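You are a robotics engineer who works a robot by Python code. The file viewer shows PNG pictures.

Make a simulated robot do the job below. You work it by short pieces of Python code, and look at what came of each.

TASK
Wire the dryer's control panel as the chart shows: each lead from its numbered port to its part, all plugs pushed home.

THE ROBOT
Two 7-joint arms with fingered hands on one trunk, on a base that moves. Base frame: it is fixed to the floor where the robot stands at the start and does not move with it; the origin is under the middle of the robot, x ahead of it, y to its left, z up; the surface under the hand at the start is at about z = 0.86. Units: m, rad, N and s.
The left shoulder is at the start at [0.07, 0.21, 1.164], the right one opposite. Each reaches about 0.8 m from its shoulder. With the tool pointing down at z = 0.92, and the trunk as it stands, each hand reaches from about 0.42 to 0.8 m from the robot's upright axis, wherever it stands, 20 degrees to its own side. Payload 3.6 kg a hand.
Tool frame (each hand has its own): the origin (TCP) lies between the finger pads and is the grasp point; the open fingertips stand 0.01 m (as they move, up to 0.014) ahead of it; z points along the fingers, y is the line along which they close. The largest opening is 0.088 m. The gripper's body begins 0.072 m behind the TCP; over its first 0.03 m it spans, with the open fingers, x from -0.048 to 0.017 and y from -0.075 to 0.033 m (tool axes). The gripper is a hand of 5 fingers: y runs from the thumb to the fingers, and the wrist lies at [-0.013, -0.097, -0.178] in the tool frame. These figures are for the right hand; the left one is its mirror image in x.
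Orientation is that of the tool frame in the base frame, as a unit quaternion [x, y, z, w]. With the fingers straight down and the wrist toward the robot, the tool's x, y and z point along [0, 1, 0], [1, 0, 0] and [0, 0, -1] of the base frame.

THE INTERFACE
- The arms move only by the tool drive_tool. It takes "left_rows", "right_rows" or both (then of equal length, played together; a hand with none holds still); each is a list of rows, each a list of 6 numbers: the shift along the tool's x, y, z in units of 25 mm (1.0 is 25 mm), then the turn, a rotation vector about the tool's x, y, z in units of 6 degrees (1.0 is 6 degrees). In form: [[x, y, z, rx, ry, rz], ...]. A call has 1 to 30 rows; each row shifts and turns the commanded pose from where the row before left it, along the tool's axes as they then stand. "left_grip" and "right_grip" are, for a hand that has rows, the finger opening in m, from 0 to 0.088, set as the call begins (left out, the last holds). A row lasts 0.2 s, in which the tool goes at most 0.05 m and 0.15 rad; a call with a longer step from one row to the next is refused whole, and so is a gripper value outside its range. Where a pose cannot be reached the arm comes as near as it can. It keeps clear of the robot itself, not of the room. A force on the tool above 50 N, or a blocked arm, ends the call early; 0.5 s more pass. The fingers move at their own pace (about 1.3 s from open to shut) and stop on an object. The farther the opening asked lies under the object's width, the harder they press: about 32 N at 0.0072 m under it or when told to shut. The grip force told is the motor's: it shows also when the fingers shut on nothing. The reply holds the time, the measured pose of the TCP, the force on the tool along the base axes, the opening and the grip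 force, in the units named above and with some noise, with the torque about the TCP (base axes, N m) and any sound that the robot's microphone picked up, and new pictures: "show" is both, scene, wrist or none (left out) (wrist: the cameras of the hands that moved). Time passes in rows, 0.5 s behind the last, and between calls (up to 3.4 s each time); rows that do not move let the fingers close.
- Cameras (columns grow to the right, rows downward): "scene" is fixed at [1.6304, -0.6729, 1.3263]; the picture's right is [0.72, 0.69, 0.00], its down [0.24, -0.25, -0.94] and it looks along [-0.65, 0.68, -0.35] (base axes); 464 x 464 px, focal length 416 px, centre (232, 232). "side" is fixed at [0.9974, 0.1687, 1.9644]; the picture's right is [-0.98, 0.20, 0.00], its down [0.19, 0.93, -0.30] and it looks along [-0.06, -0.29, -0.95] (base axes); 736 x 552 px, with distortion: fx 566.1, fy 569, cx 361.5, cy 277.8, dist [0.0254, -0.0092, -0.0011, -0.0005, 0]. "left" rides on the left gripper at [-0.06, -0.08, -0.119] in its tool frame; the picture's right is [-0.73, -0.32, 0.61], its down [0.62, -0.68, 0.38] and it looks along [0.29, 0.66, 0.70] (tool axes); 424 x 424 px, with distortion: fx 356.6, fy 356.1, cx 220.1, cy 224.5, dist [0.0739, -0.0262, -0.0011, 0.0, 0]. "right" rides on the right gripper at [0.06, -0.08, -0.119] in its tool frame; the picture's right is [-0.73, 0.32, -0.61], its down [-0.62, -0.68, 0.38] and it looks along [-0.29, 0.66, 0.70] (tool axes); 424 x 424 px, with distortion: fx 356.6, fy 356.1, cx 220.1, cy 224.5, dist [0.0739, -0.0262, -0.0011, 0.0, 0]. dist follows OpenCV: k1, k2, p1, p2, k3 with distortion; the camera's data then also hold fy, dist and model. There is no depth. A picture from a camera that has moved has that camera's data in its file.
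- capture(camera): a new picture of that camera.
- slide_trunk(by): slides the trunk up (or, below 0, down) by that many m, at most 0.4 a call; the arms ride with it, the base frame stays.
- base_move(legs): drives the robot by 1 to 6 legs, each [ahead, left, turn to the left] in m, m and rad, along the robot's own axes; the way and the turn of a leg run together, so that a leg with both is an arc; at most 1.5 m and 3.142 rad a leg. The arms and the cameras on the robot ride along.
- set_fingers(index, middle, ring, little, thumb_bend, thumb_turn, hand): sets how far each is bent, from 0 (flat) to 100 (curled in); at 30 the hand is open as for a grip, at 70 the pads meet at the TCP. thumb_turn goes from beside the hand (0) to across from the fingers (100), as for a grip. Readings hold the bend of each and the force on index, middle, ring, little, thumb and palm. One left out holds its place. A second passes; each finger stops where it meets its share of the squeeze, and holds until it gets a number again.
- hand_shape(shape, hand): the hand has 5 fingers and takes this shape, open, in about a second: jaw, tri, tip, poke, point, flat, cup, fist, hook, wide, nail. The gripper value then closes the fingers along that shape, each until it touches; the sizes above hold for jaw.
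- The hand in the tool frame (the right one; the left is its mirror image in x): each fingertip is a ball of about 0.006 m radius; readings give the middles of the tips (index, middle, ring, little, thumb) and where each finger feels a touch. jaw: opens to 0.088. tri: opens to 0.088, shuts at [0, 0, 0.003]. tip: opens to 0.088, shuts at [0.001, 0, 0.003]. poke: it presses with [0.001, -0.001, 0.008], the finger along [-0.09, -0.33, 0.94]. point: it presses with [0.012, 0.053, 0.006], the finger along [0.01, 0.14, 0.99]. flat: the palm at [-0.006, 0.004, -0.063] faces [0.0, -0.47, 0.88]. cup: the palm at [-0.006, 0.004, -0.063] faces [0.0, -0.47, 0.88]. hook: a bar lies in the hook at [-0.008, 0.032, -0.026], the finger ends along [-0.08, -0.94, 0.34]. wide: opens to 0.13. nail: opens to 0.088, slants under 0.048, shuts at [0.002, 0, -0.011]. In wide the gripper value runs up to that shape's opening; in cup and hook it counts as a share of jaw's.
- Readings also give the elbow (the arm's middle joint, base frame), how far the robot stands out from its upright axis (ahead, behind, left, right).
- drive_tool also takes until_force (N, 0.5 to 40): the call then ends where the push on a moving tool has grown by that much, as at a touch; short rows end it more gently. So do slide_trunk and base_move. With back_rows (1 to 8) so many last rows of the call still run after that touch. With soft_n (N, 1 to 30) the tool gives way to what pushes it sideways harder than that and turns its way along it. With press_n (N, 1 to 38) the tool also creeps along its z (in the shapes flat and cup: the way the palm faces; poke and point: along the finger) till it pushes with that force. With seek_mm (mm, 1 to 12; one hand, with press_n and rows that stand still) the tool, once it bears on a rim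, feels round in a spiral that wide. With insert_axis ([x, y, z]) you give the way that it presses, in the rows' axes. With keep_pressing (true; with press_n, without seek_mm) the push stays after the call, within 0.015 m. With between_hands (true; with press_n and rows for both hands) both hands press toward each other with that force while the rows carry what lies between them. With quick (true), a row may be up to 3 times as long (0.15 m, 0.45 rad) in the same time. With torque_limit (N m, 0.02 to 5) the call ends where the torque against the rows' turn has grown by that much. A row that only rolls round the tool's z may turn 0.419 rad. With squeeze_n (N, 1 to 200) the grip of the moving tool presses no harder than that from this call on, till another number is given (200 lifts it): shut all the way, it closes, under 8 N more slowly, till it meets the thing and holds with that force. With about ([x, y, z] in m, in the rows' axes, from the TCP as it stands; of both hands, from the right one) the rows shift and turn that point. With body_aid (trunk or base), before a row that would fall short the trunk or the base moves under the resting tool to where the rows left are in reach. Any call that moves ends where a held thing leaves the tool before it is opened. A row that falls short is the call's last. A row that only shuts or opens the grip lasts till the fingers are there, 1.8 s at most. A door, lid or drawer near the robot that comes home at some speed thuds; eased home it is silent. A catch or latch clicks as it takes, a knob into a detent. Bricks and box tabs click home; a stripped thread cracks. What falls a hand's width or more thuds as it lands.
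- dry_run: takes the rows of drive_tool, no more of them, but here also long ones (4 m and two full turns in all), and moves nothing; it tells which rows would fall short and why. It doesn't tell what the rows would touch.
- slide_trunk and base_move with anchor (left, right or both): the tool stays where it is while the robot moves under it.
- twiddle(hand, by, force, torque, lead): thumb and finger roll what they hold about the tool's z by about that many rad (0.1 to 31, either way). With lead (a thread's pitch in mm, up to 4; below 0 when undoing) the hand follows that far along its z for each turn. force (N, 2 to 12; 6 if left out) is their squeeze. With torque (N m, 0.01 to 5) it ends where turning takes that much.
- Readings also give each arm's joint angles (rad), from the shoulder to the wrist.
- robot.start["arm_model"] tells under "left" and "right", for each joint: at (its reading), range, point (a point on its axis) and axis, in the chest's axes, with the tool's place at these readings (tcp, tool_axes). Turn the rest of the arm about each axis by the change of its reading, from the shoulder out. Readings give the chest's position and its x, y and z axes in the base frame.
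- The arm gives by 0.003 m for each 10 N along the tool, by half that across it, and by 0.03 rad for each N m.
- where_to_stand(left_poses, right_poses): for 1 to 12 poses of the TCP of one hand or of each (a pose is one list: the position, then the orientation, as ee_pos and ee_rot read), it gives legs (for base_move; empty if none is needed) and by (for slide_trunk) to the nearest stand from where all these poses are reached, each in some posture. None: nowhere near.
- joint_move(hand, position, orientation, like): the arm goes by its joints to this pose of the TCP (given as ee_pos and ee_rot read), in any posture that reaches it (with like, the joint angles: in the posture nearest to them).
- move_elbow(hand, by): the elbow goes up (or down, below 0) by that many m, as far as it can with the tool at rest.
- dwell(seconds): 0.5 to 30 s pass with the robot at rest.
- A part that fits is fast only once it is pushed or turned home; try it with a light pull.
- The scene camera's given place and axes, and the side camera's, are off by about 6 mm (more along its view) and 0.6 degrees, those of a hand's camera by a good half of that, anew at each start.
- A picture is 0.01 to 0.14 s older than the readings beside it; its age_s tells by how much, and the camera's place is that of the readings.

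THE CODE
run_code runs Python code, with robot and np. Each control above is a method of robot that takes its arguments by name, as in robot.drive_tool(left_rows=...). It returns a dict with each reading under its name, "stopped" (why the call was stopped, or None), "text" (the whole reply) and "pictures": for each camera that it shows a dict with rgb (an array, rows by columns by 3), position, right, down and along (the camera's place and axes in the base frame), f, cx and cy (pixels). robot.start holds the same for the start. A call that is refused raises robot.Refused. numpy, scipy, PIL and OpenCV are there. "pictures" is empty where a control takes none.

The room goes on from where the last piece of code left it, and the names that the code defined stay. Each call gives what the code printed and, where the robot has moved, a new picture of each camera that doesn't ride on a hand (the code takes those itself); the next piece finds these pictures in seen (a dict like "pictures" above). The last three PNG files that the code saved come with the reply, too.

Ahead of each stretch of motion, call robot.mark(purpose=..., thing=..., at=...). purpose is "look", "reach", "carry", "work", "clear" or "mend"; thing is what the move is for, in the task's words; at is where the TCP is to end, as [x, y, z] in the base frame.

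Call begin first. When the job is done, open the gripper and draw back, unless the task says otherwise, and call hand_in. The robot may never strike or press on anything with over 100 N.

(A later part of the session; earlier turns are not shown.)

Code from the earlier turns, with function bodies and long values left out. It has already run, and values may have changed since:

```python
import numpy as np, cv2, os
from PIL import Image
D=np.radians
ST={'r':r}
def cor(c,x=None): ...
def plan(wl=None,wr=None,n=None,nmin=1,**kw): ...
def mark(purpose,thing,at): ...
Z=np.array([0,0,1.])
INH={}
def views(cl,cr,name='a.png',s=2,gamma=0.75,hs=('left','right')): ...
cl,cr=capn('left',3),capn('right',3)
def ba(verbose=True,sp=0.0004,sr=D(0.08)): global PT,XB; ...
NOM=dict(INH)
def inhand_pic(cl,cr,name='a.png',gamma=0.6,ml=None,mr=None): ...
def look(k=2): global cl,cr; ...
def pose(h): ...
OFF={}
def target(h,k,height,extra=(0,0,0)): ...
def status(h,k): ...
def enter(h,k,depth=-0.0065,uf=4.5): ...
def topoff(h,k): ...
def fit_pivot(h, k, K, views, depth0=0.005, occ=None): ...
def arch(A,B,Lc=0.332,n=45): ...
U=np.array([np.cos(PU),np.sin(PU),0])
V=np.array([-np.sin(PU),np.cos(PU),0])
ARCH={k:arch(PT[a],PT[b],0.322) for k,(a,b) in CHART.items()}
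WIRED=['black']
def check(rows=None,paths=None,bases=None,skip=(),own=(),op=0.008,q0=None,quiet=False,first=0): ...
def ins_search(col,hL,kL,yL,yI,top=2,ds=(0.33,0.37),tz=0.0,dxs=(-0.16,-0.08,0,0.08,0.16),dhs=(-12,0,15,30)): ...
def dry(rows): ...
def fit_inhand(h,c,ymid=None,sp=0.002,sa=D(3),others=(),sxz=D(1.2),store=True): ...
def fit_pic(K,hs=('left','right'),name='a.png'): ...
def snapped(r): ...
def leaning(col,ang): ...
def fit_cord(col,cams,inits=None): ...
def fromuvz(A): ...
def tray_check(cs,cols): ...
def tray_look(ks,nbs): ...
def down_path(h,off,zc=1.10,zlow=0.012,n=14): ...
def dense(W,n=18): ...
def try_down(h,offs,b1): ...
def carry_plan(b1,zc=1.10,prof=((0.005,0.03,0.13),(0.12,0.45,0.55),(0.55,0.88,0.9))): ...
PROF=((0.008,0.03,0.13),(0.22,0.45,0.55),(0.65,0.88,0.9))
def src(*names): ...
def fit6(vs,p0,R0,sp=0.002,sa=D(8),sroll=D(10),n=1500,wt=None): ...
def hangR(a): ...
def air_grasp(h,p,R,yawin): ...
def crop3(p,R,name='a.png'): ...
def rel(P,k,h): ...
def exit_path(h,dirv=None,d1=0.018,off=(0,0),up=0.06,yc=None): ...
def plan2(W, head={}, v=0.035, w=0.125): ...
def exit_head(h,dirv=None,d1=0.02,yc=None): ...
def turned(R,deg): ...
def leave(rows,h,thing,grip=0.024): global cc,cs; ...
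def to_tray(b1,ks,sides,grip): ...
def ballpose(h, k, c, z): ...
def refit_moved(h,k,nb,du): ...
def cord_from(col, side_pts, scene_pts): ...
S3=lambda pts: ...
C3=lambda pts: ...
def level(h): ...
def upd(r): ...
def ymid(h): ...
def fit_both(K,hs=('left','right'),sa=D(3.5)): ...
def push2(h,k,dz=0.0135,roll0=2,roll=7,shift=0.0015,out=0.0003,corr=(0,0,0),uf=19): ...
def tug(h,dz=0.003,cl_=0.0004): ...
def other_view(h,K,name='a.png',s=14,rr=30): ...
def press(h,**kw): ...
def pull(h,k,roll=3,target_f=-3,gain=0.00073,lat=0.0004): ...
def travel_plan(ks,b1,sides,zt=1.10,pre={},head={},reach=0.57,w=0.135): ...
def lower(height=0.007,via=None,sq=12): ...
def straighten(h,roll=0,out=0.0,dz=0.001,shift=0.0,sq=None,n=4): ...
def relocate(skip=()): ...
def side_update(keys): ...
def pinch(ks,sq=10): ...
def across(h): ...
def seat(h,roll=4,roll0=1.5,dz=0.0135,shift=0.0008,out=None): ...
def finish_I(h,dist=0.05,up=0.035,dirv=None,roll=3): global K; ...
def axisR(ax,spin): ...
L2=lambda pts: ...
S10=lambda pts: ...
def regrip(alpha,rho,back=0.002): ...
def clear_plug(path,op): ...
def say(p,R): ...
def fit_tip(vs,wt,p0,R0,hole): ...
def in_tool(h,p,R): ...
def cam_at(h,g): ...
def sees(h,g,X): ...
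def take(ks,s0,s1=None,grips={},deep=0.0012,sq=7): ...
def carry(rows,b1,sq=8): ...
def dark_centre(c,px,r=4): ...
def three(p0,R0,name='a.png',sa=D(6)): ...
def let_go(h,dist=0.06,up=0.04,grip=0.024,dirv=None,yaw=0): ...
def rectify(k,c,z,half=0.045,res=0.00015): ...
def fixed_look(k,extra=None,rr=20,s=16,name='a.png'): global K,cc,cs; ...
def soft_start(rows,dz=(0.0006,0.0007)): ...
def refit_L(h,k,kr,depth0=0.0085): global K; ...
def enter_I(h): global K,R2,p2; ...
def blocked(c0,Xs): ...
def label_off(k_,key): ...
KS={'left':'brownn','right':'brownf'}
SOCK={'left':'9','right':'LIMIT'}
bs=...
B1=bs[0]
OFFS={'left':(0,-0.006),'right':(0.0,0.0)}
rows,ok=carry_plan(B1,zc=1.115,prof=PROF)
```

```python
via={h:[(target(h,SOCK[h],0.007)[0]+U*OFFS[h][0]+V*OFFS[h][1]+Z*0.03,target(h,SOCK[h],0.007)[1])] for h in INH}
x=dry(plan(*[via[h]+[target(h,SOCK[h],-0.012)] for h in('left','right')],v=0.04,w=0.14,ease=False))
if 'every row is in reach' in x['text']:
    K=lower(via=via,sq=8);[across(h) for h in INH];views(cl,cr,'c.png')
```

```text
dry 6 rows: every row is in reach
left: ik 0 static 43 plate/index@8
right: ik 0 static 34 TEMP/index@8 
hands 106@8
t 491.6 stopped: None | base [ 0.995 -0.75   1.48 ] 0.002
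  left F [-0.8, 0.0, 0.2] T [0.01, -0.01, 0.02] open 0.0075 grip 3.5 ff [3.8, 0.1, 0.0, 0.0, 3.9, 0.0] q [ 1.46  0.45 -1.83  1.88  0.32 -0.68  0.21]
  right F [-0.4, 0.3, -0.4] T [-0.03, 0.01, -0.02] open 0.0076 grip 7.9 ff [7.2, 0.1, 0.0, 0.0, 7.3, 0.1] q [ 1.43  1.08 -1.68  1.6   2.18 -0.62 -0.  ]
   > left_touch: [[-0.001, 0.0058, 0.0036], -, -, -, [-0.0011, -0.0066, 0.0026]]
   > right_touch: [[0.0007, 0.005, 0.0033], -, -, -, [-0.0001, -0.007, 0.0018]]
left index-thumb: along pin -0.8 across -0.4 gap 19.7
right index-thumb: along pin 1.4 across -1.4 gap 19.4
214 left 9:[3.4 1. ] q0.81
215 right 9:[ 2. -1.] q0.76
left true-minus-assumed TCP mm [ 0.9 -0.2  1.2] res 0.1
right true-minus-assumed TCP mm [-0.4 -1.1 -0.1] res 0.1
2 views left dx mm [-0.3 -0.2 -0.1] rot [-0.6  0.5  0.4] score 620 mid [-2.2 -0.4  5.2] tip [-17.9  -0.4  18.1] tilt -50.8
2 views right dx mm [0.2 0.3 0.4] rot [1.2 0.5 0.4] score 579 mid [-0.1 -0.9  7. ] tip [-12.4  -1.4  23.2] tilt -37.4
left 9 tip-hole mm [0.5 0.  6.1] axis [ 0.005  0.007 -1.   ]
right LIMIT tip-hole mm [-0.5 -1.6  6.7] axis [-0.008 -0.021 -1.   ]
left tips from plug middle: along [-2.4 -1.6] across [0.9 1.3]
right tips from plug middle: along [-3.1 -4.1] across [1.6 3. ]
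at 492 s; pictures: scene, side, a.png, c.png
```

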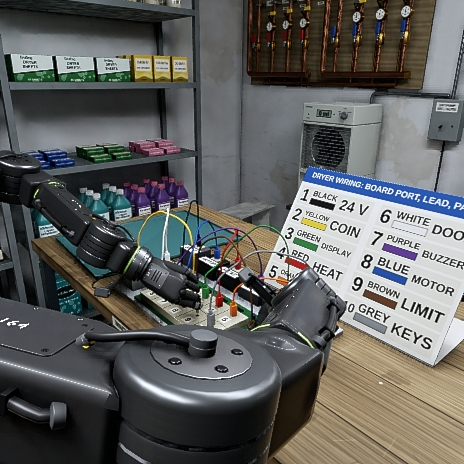

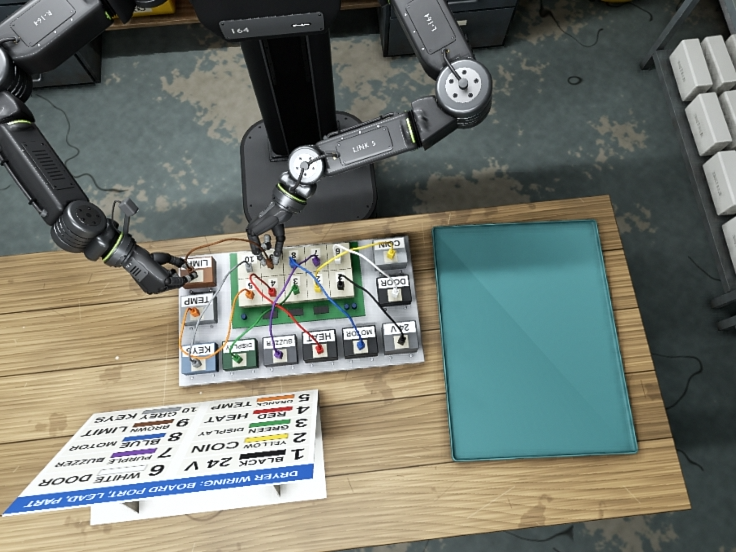

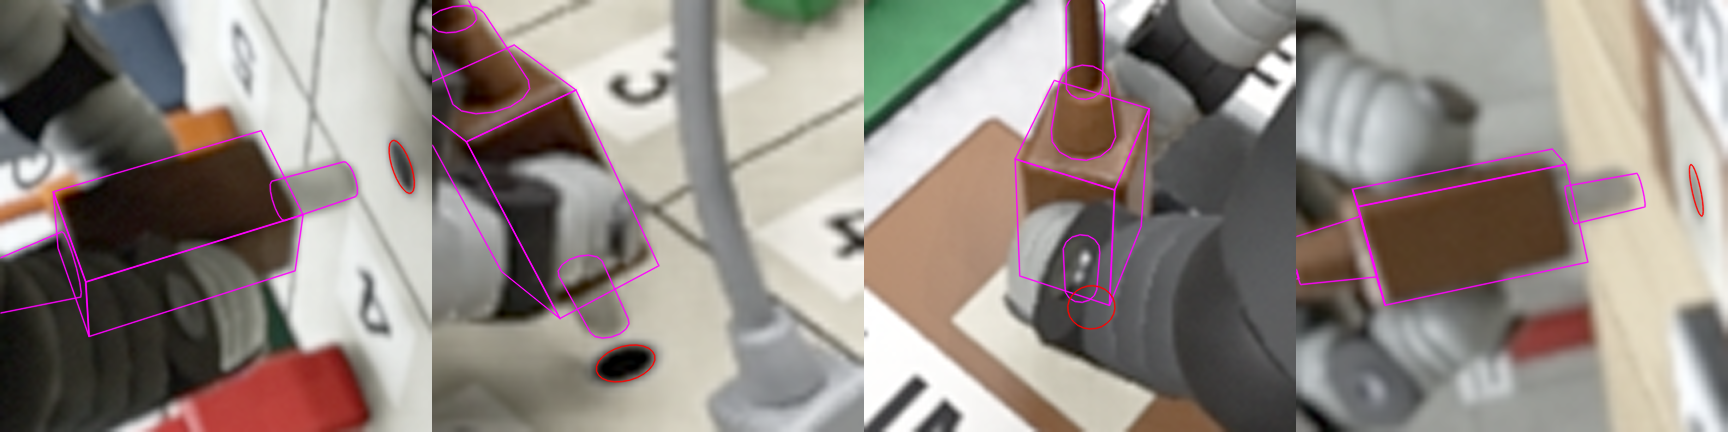

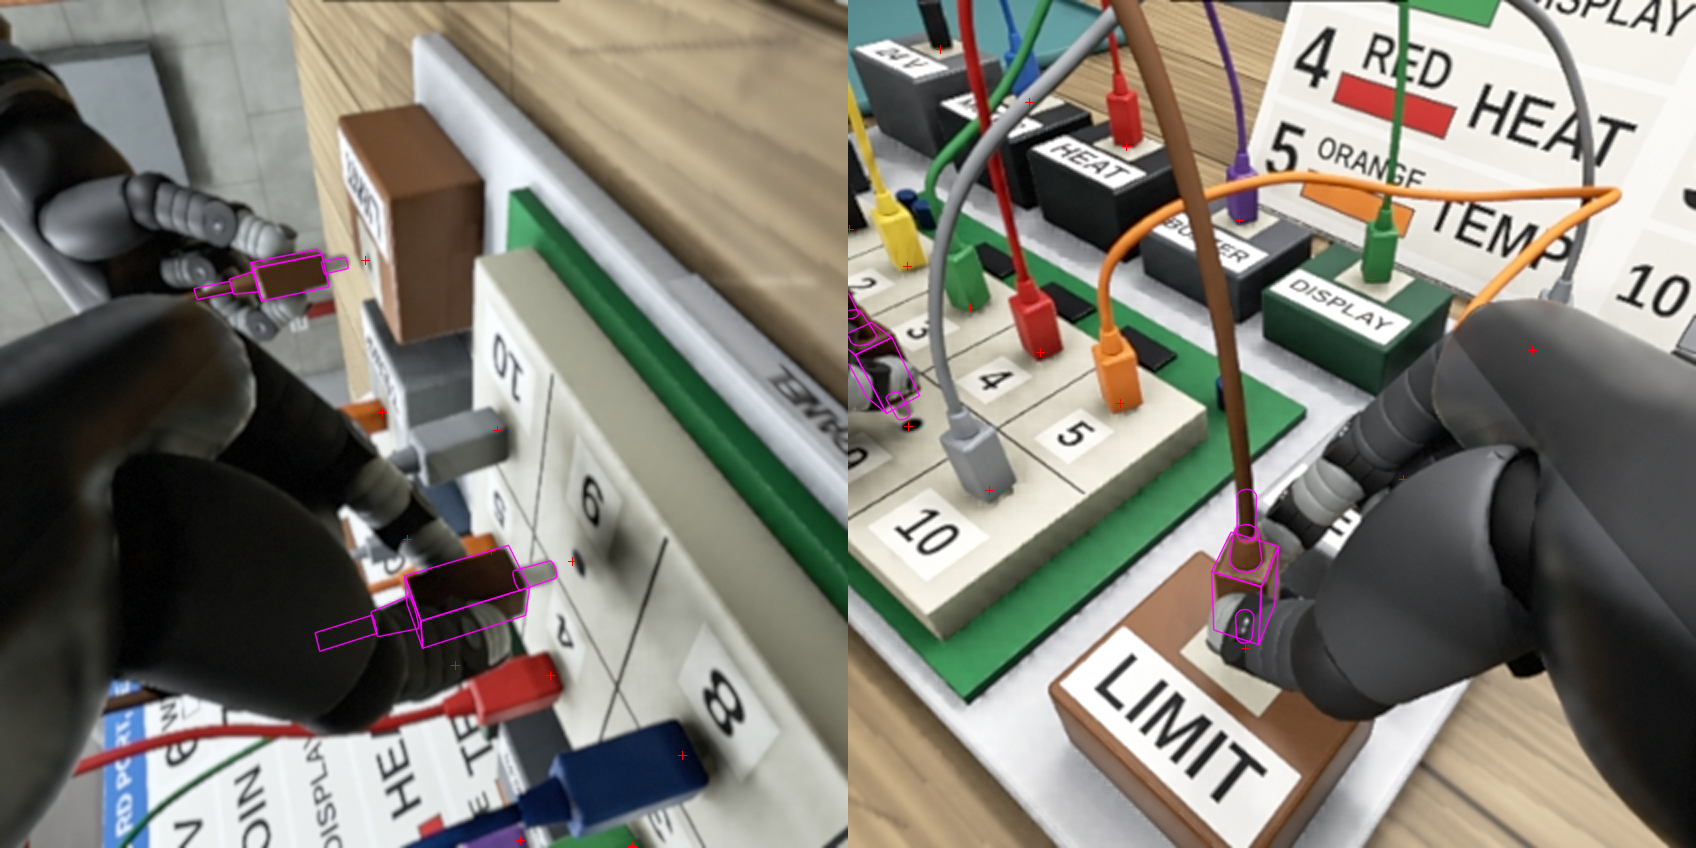

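```python
KR=dict(K['right']);h='left';k='9';NOM[h]=INH[h];OFF0=OFF[h].copy();mark('work','brown lead',target(h,k,-0.009)[0])
r=enter(h,k,depth=-0.005,uf=5.5);print(r[h+'_fingertips'][0],r[h+'_fingertips'][4])
look(6);KR['rgb']=cr['rgb'];kl=dict(cor(cl));kl['position']=kl['position']+OFF0;K={'left':kl,'right':KR};OFF[h]=OFF0
fit_both(K,[h],sa=D(2));status(h,k);topoff(h,k);across(h);fit_pic(K,[h],name='a.png');other_view(h,K,name='b.png',s=12,rr=30)
```

```text
t 493.4 stopped: None | base [ 0.995 -0.751  1.48 ] 0.003
  left F [-0.3, 0.6, 3.4] T [-0.01, -0.03, 0.01] open 0.0075 grip 7.4 ff [5.7, 0.1, 0.1, 0.0, 5.5, 0.0] q [ 1.44  0.44 -1.83  1.87  0.31 -0.68  0.21]
   > left_touch: [[-0.0019, 0.0063, 0.0034], -, -, -, [-0.0002, -0.0058, 0.0029]]
   > right_touch: [[0.0005, 0.0046, 0.0029], -, -, -, [0.0012, -0.0068, 0.0017]]
left 9 tip-hole mm [-0.5 -1.3 -2.3] axis [-0.001  0.003 -1.   ]
[-0.0009, 0.0097, 0.003] [0.0002, -0.0102, 0.0028]
2 views left dx mm [1.7 0.4 0.1] rot [-0.6  0.7 -0.1] score 674 mid [-0.5  0.3  5.3] tip [-16.1   0.5  18.3] tilt -50.1
left 9 tip-hole mm [ 0.5 -0.  -1.1] axis [ 0.008  0.014 -1.   ]
left grip point over hole mm [ 0.3 -0.4 23.2]
left tips from plug middle: along [-1.1 -2.3] across [2.  1.5]
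at 494 s; pictures: scene, side, a.png, b.png
```

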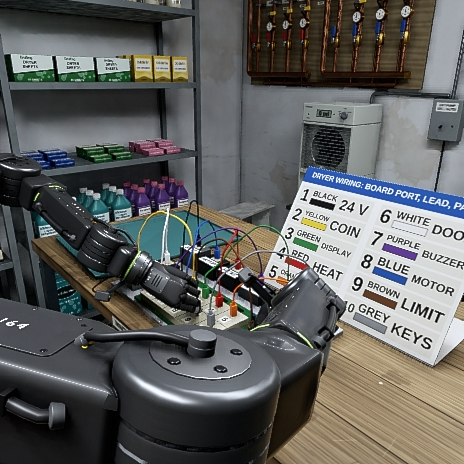

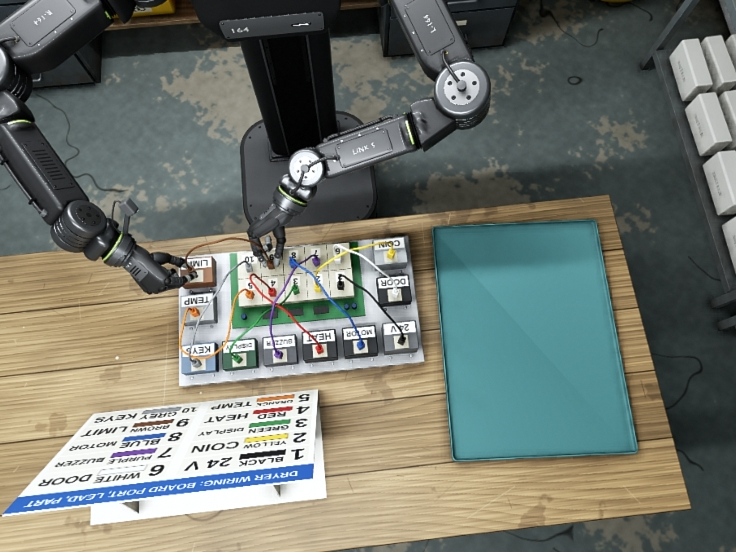

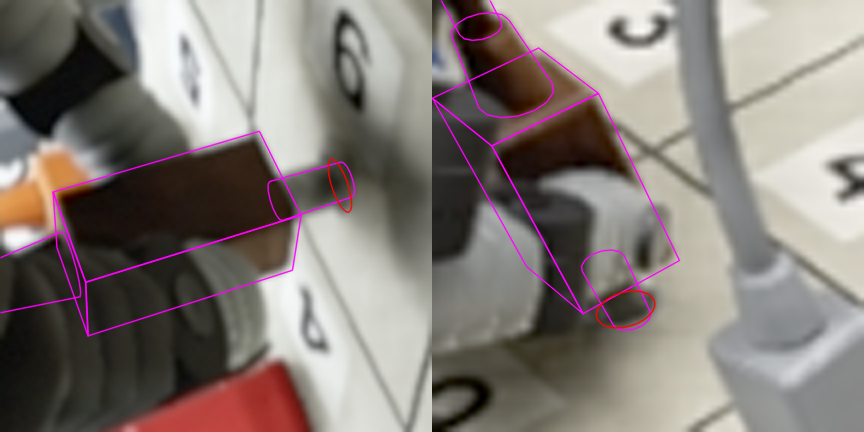

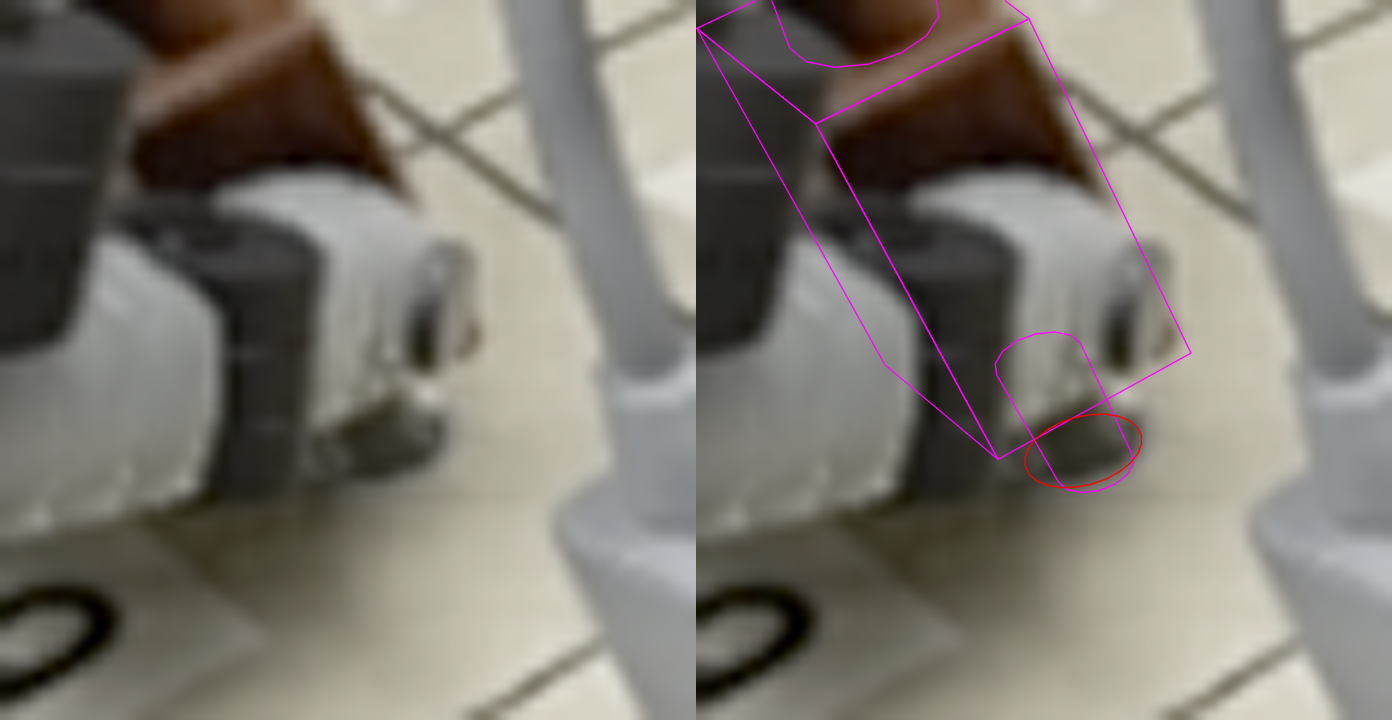

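```python
SQ=20
r=push2(h,k,dz=0.0143,roll0=1.5,roll=4.2,shift=0.0008,corr=(0,-0.0004,0),out=-0.0013);print(snapped(r))
look(4);KR['rgb']=cr['rgb'];K={'left':cor(cl),'right':KR};fit_pivot(h,k,K,['left','right'],depth0=0.0085);
```

```text
t 496.5 stopped: None | base [ 0.994 -0.752  1.48 ] 0.003
  left F [1.4, -0.8, 16.4] T [-0.01, -0.04, 0.01] open 0.0066 grip 19.9 ff [20.8, 0.0, 0.0, 0.1, 19.2, 0.0] q [ 1.32  0.49 -1.76  1.85  0.17 -0.61  0.27]
   > left_touch: [[-0.0008, 0.0073, 0.0034], -, -, -, [0.0007, -0.0055, 0.0019]]
   > right_touch: [[0.0006, 0.005, 0.0038], -, -, -, [0.0008, -0.0069, 0.0018]]
   > heard: snap
tips [-0.0009, 0.0097, 0.003] [0.0008, -0.0081, 0.0024] y -2.8 l 4.5 z 10.2 roll 5.6 pitch 51.3
True
lean to index -0.1 deg, toward wrist -1.0 deg, depth 10.7 mm, spin -1, score 461
at 497 s; pictures: scene, side, a.png
```

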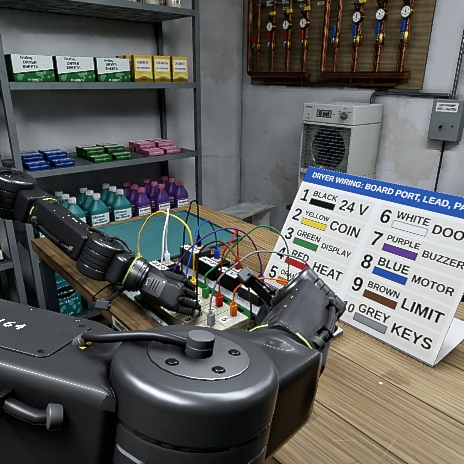

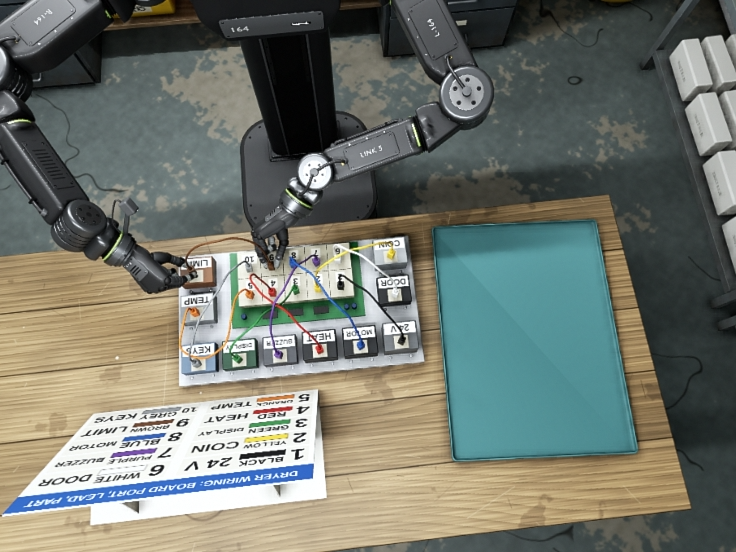

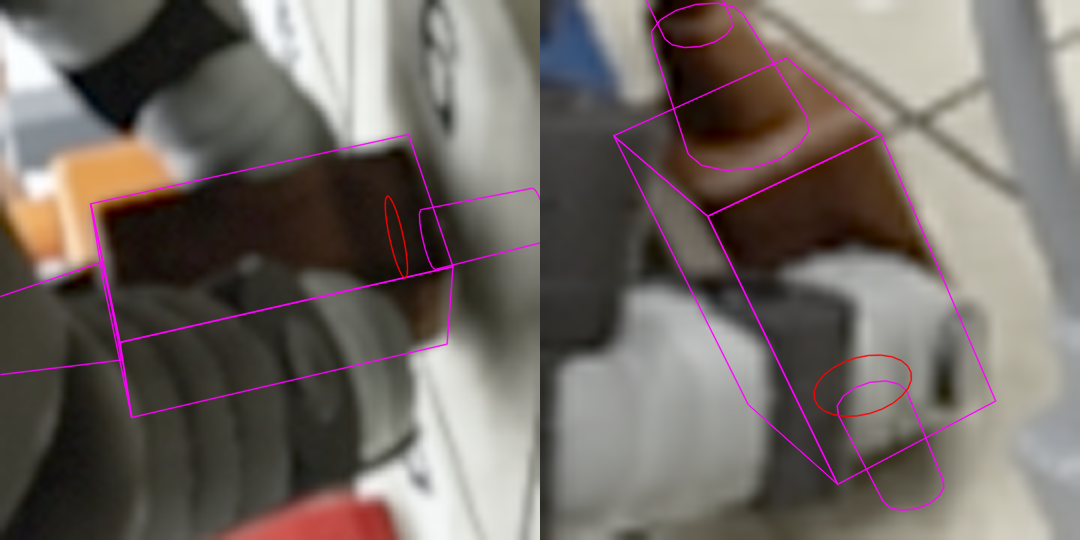

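```python
fz=pull('left','9',roll=3.5,gain=0.00066);print(fz)
if fz>-2.2: r=tug('left',dz=0.002);fz=r['left_wrist_force'][2];print(fz)
if -12<fz<-2:
    let_go('left',dist=0.055,up=0.06);look(6)
    K=relocate();h='right';k='LIMIT';KO=K['left']
    kl=dict(cor(cr));d=label_off(kl,k);kl['position']=kl['position']-d;OFF[h]=-d;K[h]=kl
    Image.fromarray(np.hstack([rectify(K['right'],PT[k],PT[k][2]),rectify(K['left'],PT[k],PT[k][2])])).save('b.png')
    fit_both(K,[h]);status(h,k);across(h);other_view(h,K,name='a.png',s=14,rr=28);fit_pic(K,[h],name='c.png')
```

```text
t 498.1 stopped: None | base [ 0.995 -0.749  1.481] 0.002
  left F [-0.5, 2.4, -3.8] T [0.02, 0.11, -0.04] open 0.0065 grip 19.8 ff [16.3, 0.0, 0.0, 0.0, 16.7, 0.0] q [ 1.4   0.47 -1.8   1.87  0.26 -0.66  0.22]
   > left_touch: [[-0.0021, 0.0059, 0.0034], -, -, -, [-0.0047, -0.0042, 0.0023]]
   > right_touch: [[0.0011, 0.0048, 0.0029], -, -, -, [0.0003, -0.0074, 0.0038]]
tips [-0.0005, 0.0092, 0.0033] [-0.0066, -0.0089, 0.0017] y -2.9 l 3.1 z 17.2 roll 1.7 pitch 50.8
216 left 
217 right 
left no holes seen
right no holes seen
lean to index -9.8 deg, toward wrist 3.7 deg, depth 8.3 mm, spin 5, score 363
-3.8
t 501.4 stopped: None | base [ 0.995 -0.75   1.48 ] 0.002
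  left F [1.0, -0.9, 0.9] T [-0.02, 0.0, 0.0] open 0.0252 grip 0.1 ff [0.0, 0.0, 0.0, 0.1, 0.0, 0.0] q [ 1.49  0.52 -1.75  2.14  0.36 -0.87  0.24]
   > right_touch: [[0.0013, 0.0051, 0.0024], -, -, -, [0.0, -0.0072, 0.0032]]
218 left LIMIT:[ 0.8 -0.4] q0.74
219 right 
left true-minus-assumed TCP mm [0.  0.2 0.5] res 0.1
right no holes seen
label offset mm -0.5 -1.3
2 views right dx mm [ 0.3 -0.3  0.3] rot [ 0.6 -0.4 -0.4] score 551 mid [-0.  -1.5  6.9] tip [-12.6  -1.7  22.9] tilt -38.3
right LIMIT tip-hole mm [-0.  -1.3  6.1] axis [ 0.006 -0.003 -1.   ]
right tips from plug middle: along [-3.3 -3.6] across [0.8 2.6]
at 501 s; pictures: scene, side, b.png, a.png, c.png
```

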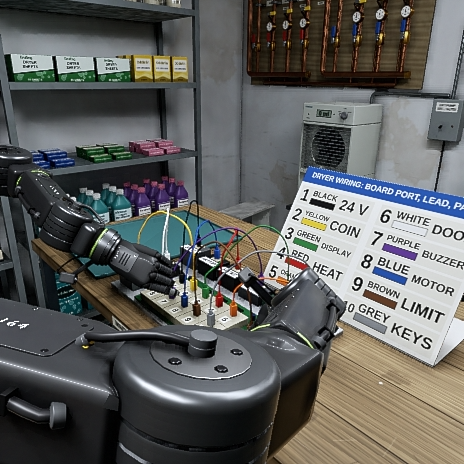

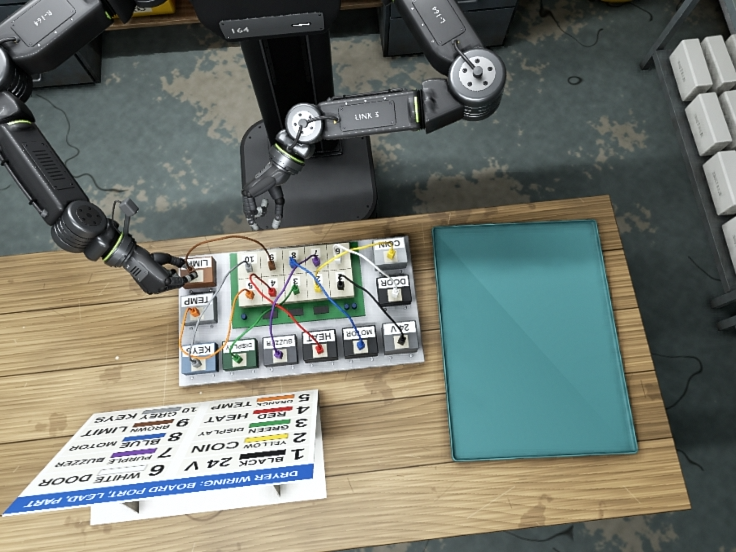

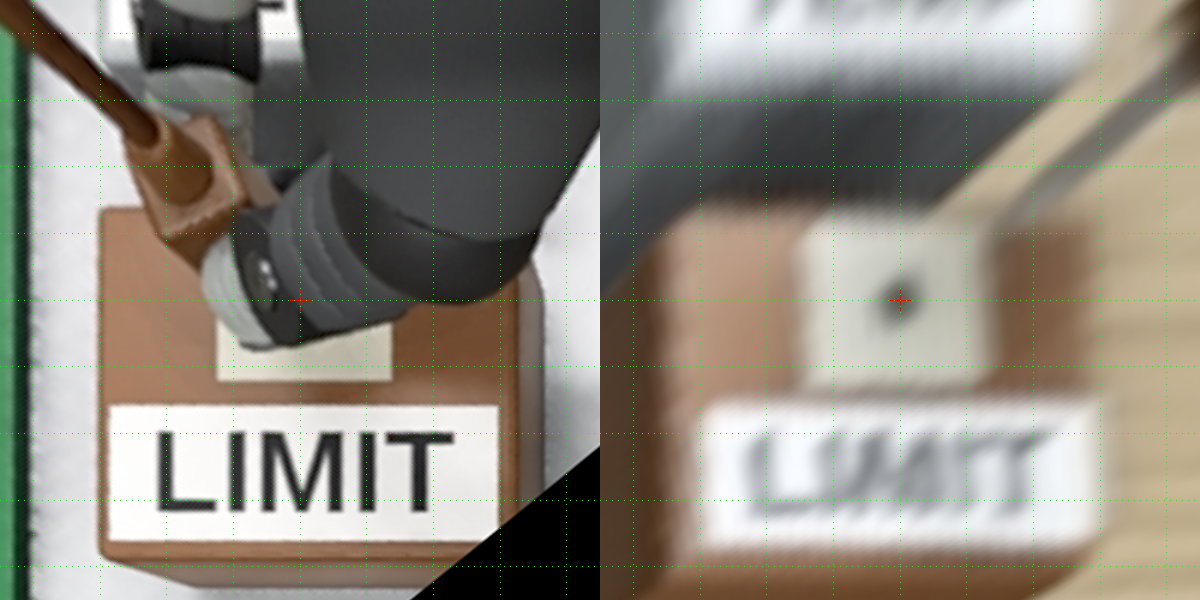

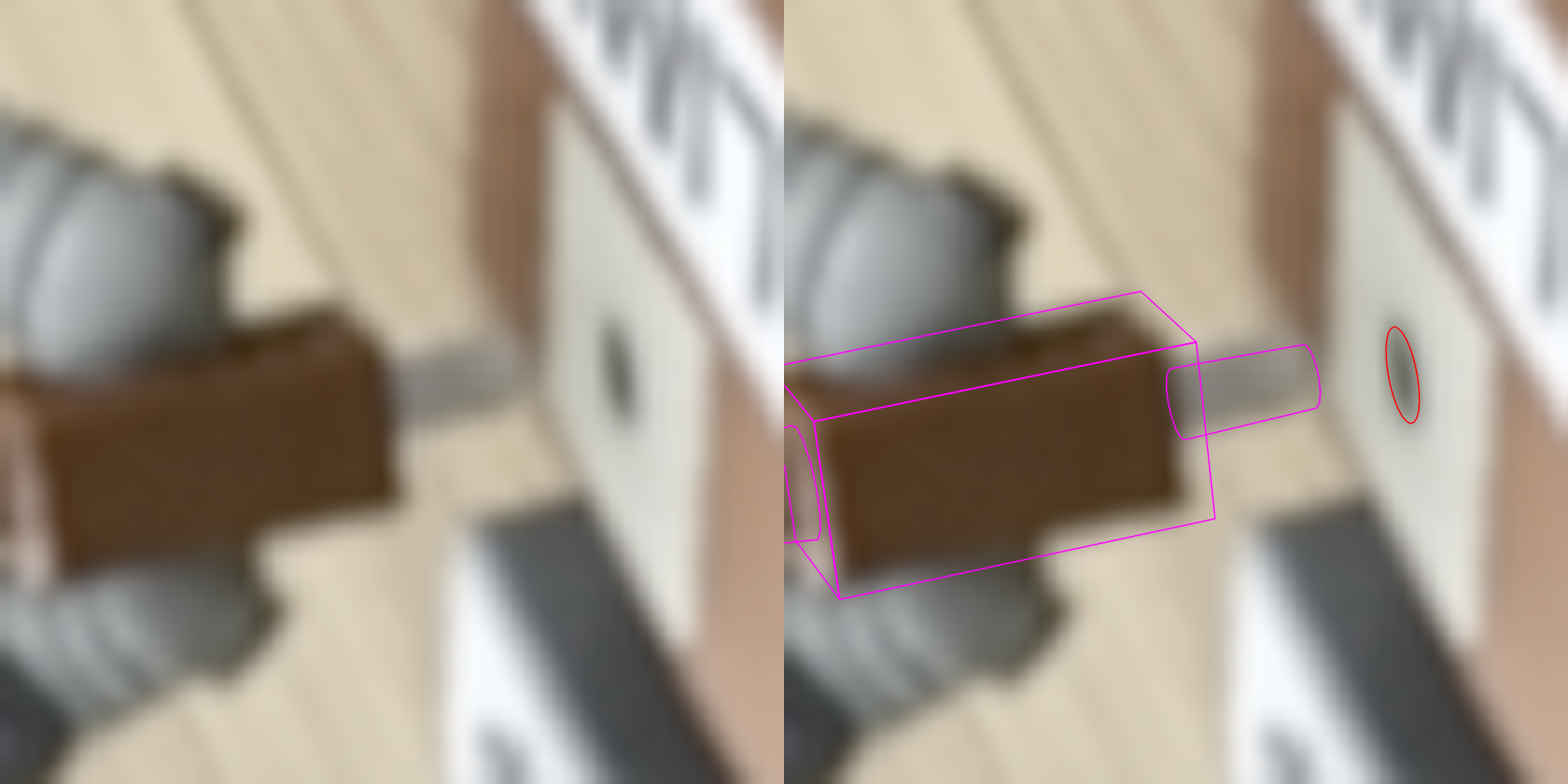

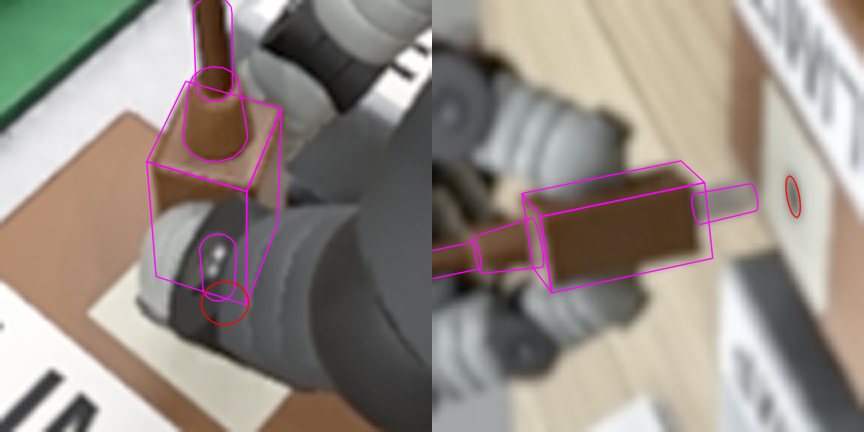

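```python
OFF[h]=OFF[h]+np.array([-0.0001,-0.0004,0]);NOM[h]=INH[h];mark('work','brown lead',target(h,k,-0.009)[0])
r=enter(h,k,depth=-0.0048,uf=5.5);print(r[h+'_fingertips'][0],r[h+'_fingertips'][4])
p2,R2=refit_L(h,k,KO,depth0=0.003);p,R=pose(h)
print('tips in plug frame',[np.round(R2.T@(p+OFF[h]+R@np.array(ST['r'][h+'_fingertips'][i])-p2)*1000,1) for i in(0,4)],rel((p+OFF[h],R),k,h),(p2-PT[k])*1000)
fit_both(K,[h],sa=D(2));status(h,k);topoff(h,k);other_view(h,K,name='b.png',s=14,rr=28)
```

```text
t 503.0 stopped: None | base [ 0.995 -0.75   1.48 ] 0.002
  right F [0.0, 0.1, 2.2] T [0.01, -0.01, -0.02] open 0.0068 grip 8.0 ff [8.3, 0.1, 0.1, 0.0, 8.2, 0.1] q [ 1.4   1.07 -1.67  1.57  2.19 -0.61 -0.03]
   > right_touch: [[0.0019, 0.0054, 0.0028], -, -, -, [0.0014, -0.0079, 0.003]]
right LIMIT tip-hole mm [-0.1  0.9 -3. ] axis [ 0.006 -0.002 -1.   ]
[0.0013, 0.0082, 0.0039] [0.0014, -0.0106, 0.002]
label offset mm -0.6 -0.6
lean to index 1.2 deg, toward wrist 1.1 deg, depth 1.7 mm, spin 3, score 496
tips in plug frame [array([-2.2,  9.8,  1.3]), array([-3.2, -9. ,  1.3])] y 2.1 l 4.4 z 22.7 roll 0.4 pitch 38.0 [ 0.0555  0.3752 18.5732]
2 views right dx mm [-0.1 -0.2 -1.1] rot [ 0.7 -0.1  0.1] score 488 mid [-0.1 -1.5  5.8] tip [-12.7  -1.9  21.7] tilt -38.4
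right LIMIT tip-hole mm [ 0.9  0.6 -2.2] axis [ 0.01  -0.011 -1.   ]
right grip point over hole mm [ 0.6  0.8 22.1]
at 503 s; pictures: scene, side, a.png, b.png
```

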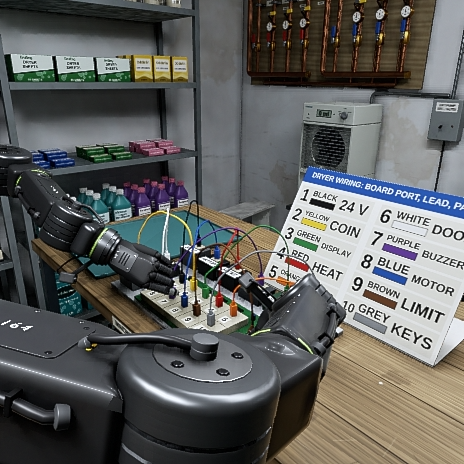

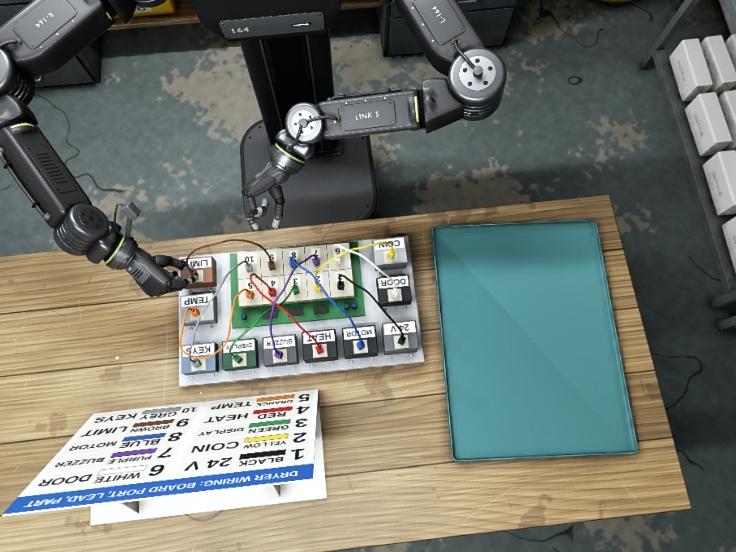

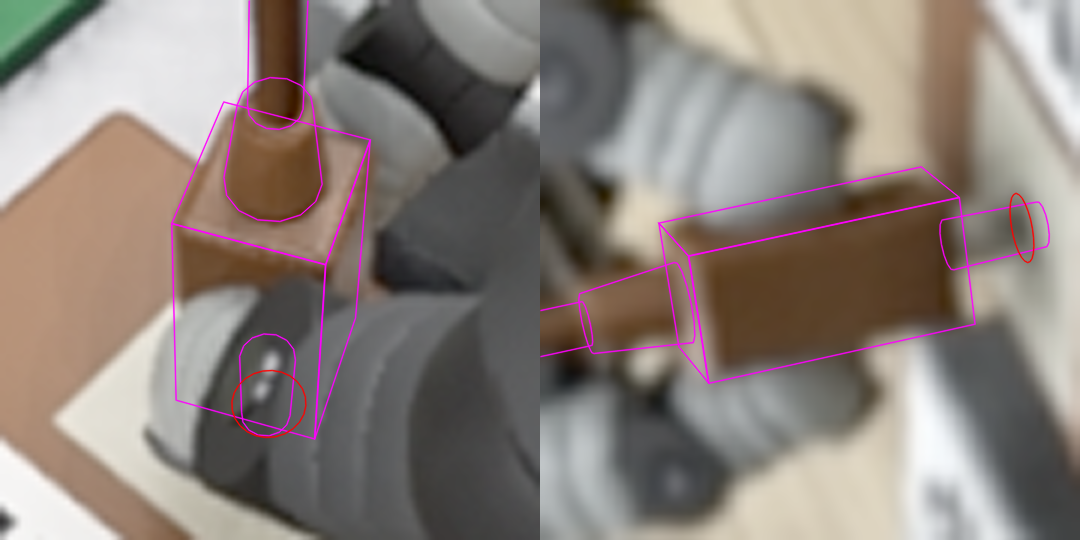

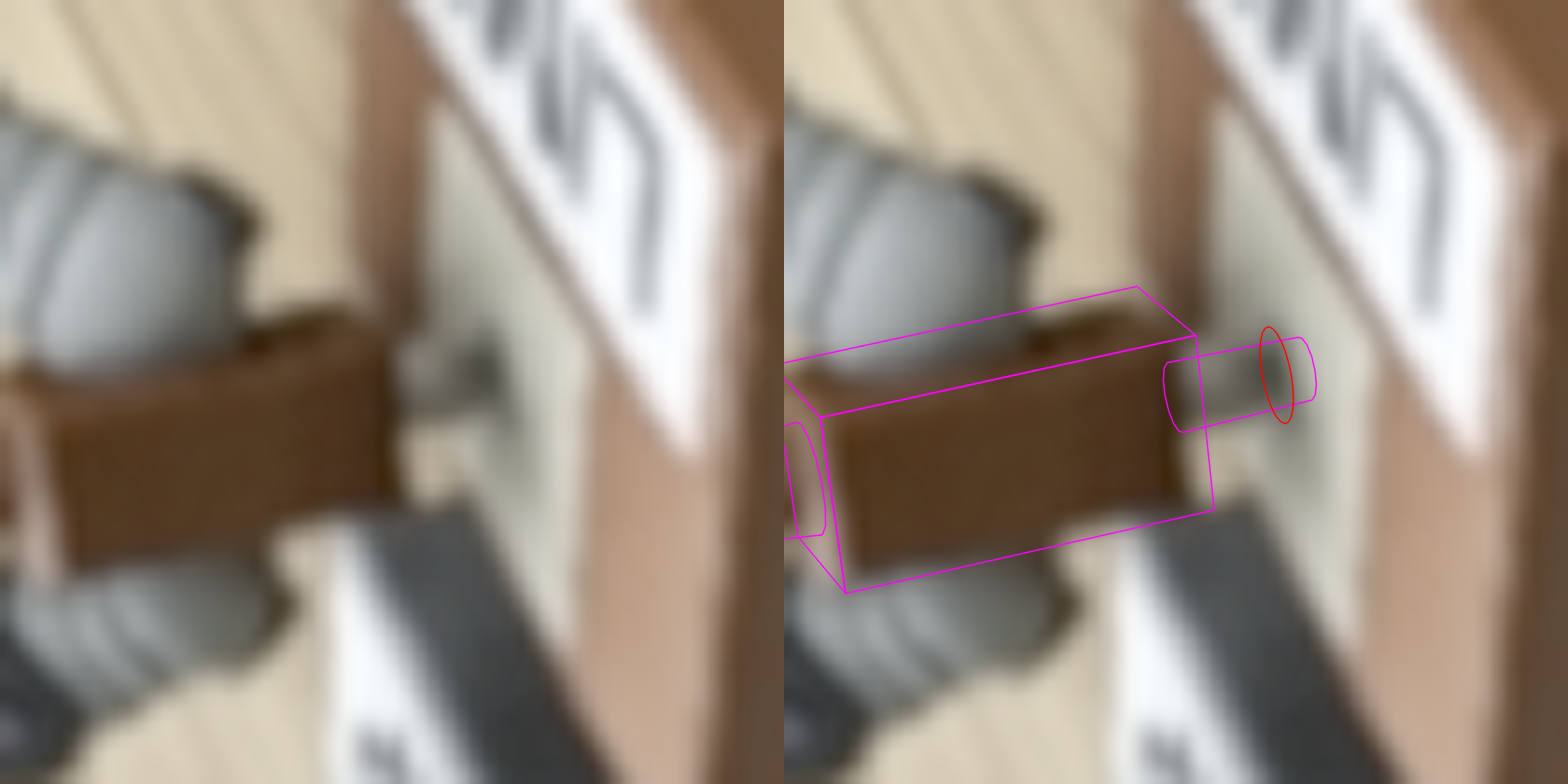

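```python
SQ=18
r=push2(h,k,dz=0.0142,roll0=2,roll=4.5,shift=0.001,corr=np.array([0.0001,0.0005,0])*0.7,out=0.0002);print(snapped(r))
refit_L(h,k,KO);
```

```text
t 506.1 stopped: None | base [ 0.993 -0.752  1.48 ] 0.002
  right F [-1.5, 2.3, 13.5] T [-0.01, 0.07, 0.02] open 0.0059 grip 18.1 ff [20.8, 0.1, 0.0, 0.0, 18.3, 0.0] q [ 1.27  1.11 -1.58  1.6   2.27 -0.5  -0.21]
   > right_touch: [[0.0018, 0.0061, 0.0031], -, -, -, [0.0012, -0.0058, 0.0019]]
   > heard: snap
tips [0.0015, 0.0088, 0.0037] [0.0025, -0.0087, 0.0023] y 0.1 l 3.5 z 12.6 roll 7.6 pitch 38.6
True
label offset mm -1.5 -0.3
lean to index 1.2 deg, toward wrist 0.3 deg, depth 9.0 mm, spin -1, score 471
at 506 s; pictures: scene, side, a.png
```

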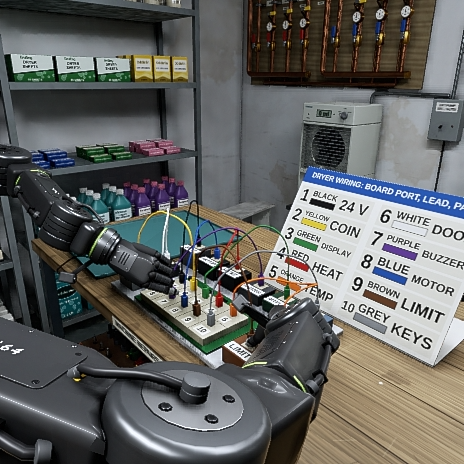

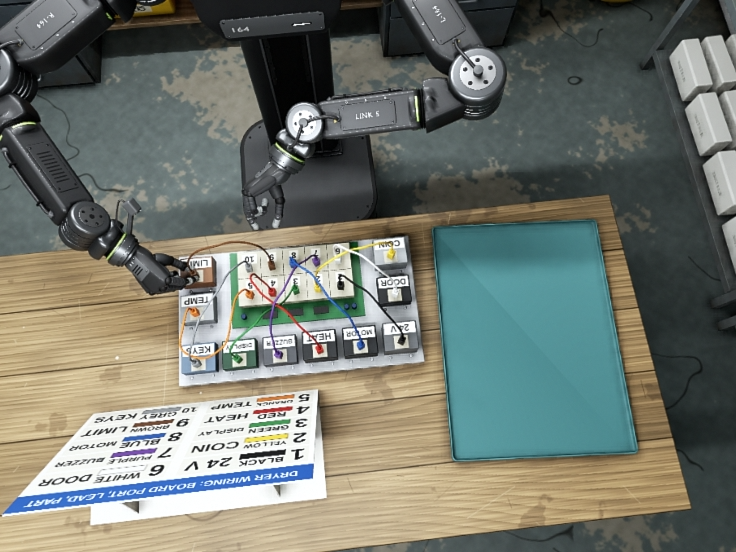

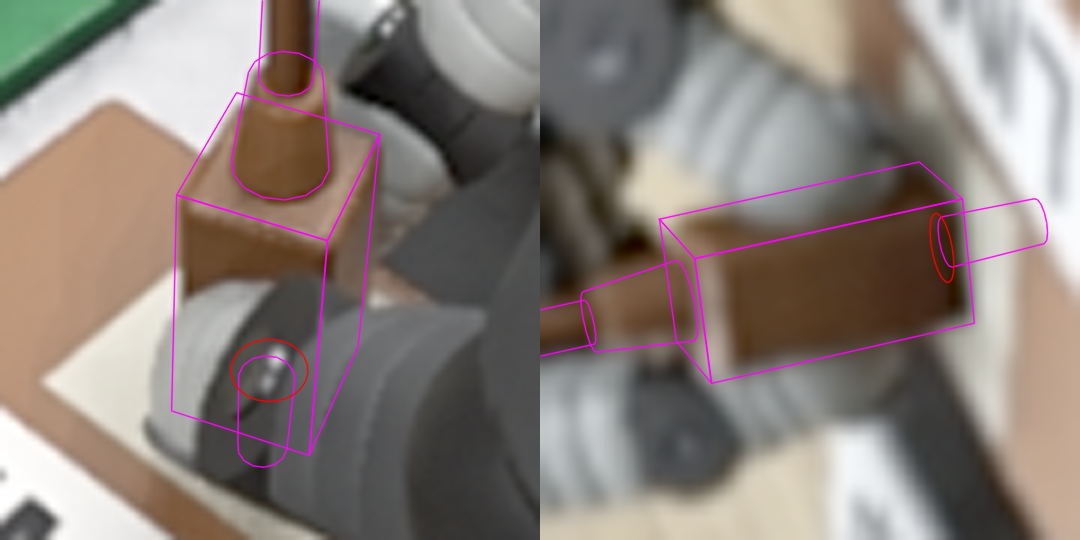

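```python
fz=pull('right','LIMIT',roll=4.5,gain=0.00072);print(fz)
if fz>-2.2: r=tug('right',dz=0.002);fz=r['right_wrist_force'][2];print(fz)
refit_L('right','LIMIT',KO)
if fz<-2: WIRED.append('brown');ARCH['brown']=arch(PT['9'],PT['LIMIT'])
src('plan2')
hd={'right':exit_head('right')};pR,RRt=pose('right');pL,RL=pose('left')
W={'right':[(fromuvz([(0.245,-0.005,0.97)])[0],RRt),(fromuvz([(0.28,-0.09,1.06)])[0],RRt)],'left':[(fromuvz([(0.0,-0.085,1.01)])[0],RL),(fromuvz([(-0.05,-0.11,1.06)])[0],RL)]}
rowsF=plan2(W,hd,w=0.135);print(len(rowsF['left_rows']));check(rowsF,first=4,own=('LIMIT','board'),op=0.024);dry(rowsF);
```

```text
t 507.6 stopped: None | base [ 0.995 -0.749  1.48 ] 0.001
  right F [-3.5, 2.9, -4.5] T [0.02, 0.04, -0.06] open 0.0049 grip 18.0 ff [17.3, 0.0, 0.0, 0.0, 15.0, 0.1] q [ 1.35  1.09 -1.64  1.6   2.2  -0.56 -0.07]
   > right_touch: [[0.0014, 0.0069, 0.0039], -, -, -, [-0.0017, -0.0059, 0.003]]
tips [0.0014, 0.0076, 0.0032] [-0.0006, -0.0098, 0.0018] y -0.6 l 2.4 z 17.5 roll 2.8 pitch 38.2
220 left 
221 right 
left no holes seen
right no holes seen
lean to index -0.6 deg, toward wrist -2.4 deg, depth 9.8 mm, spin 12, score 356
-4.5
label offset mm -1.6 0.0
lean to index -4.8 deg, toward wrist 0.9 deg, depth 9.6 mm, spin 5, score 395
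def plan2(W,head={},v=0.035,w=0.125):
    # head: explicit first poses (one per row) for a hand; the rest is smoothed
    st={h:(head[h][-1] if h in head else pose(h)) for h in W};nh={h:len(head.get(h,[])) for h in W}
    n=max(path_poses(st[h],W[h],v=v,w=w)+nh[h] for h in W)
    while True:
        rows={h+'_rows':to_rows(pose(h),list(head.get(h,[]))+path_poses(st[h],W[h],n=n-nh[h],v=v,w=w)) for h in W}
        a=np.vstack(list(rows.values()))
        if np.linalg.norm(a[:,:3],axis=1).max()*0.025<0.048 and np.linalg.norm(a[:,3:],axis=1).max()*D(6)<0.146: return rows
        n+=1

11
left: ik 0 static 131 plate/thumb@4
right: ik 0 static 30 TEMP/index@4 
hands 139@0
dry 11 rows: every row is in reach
at 508 s; pictures: scene, side, a.png
```

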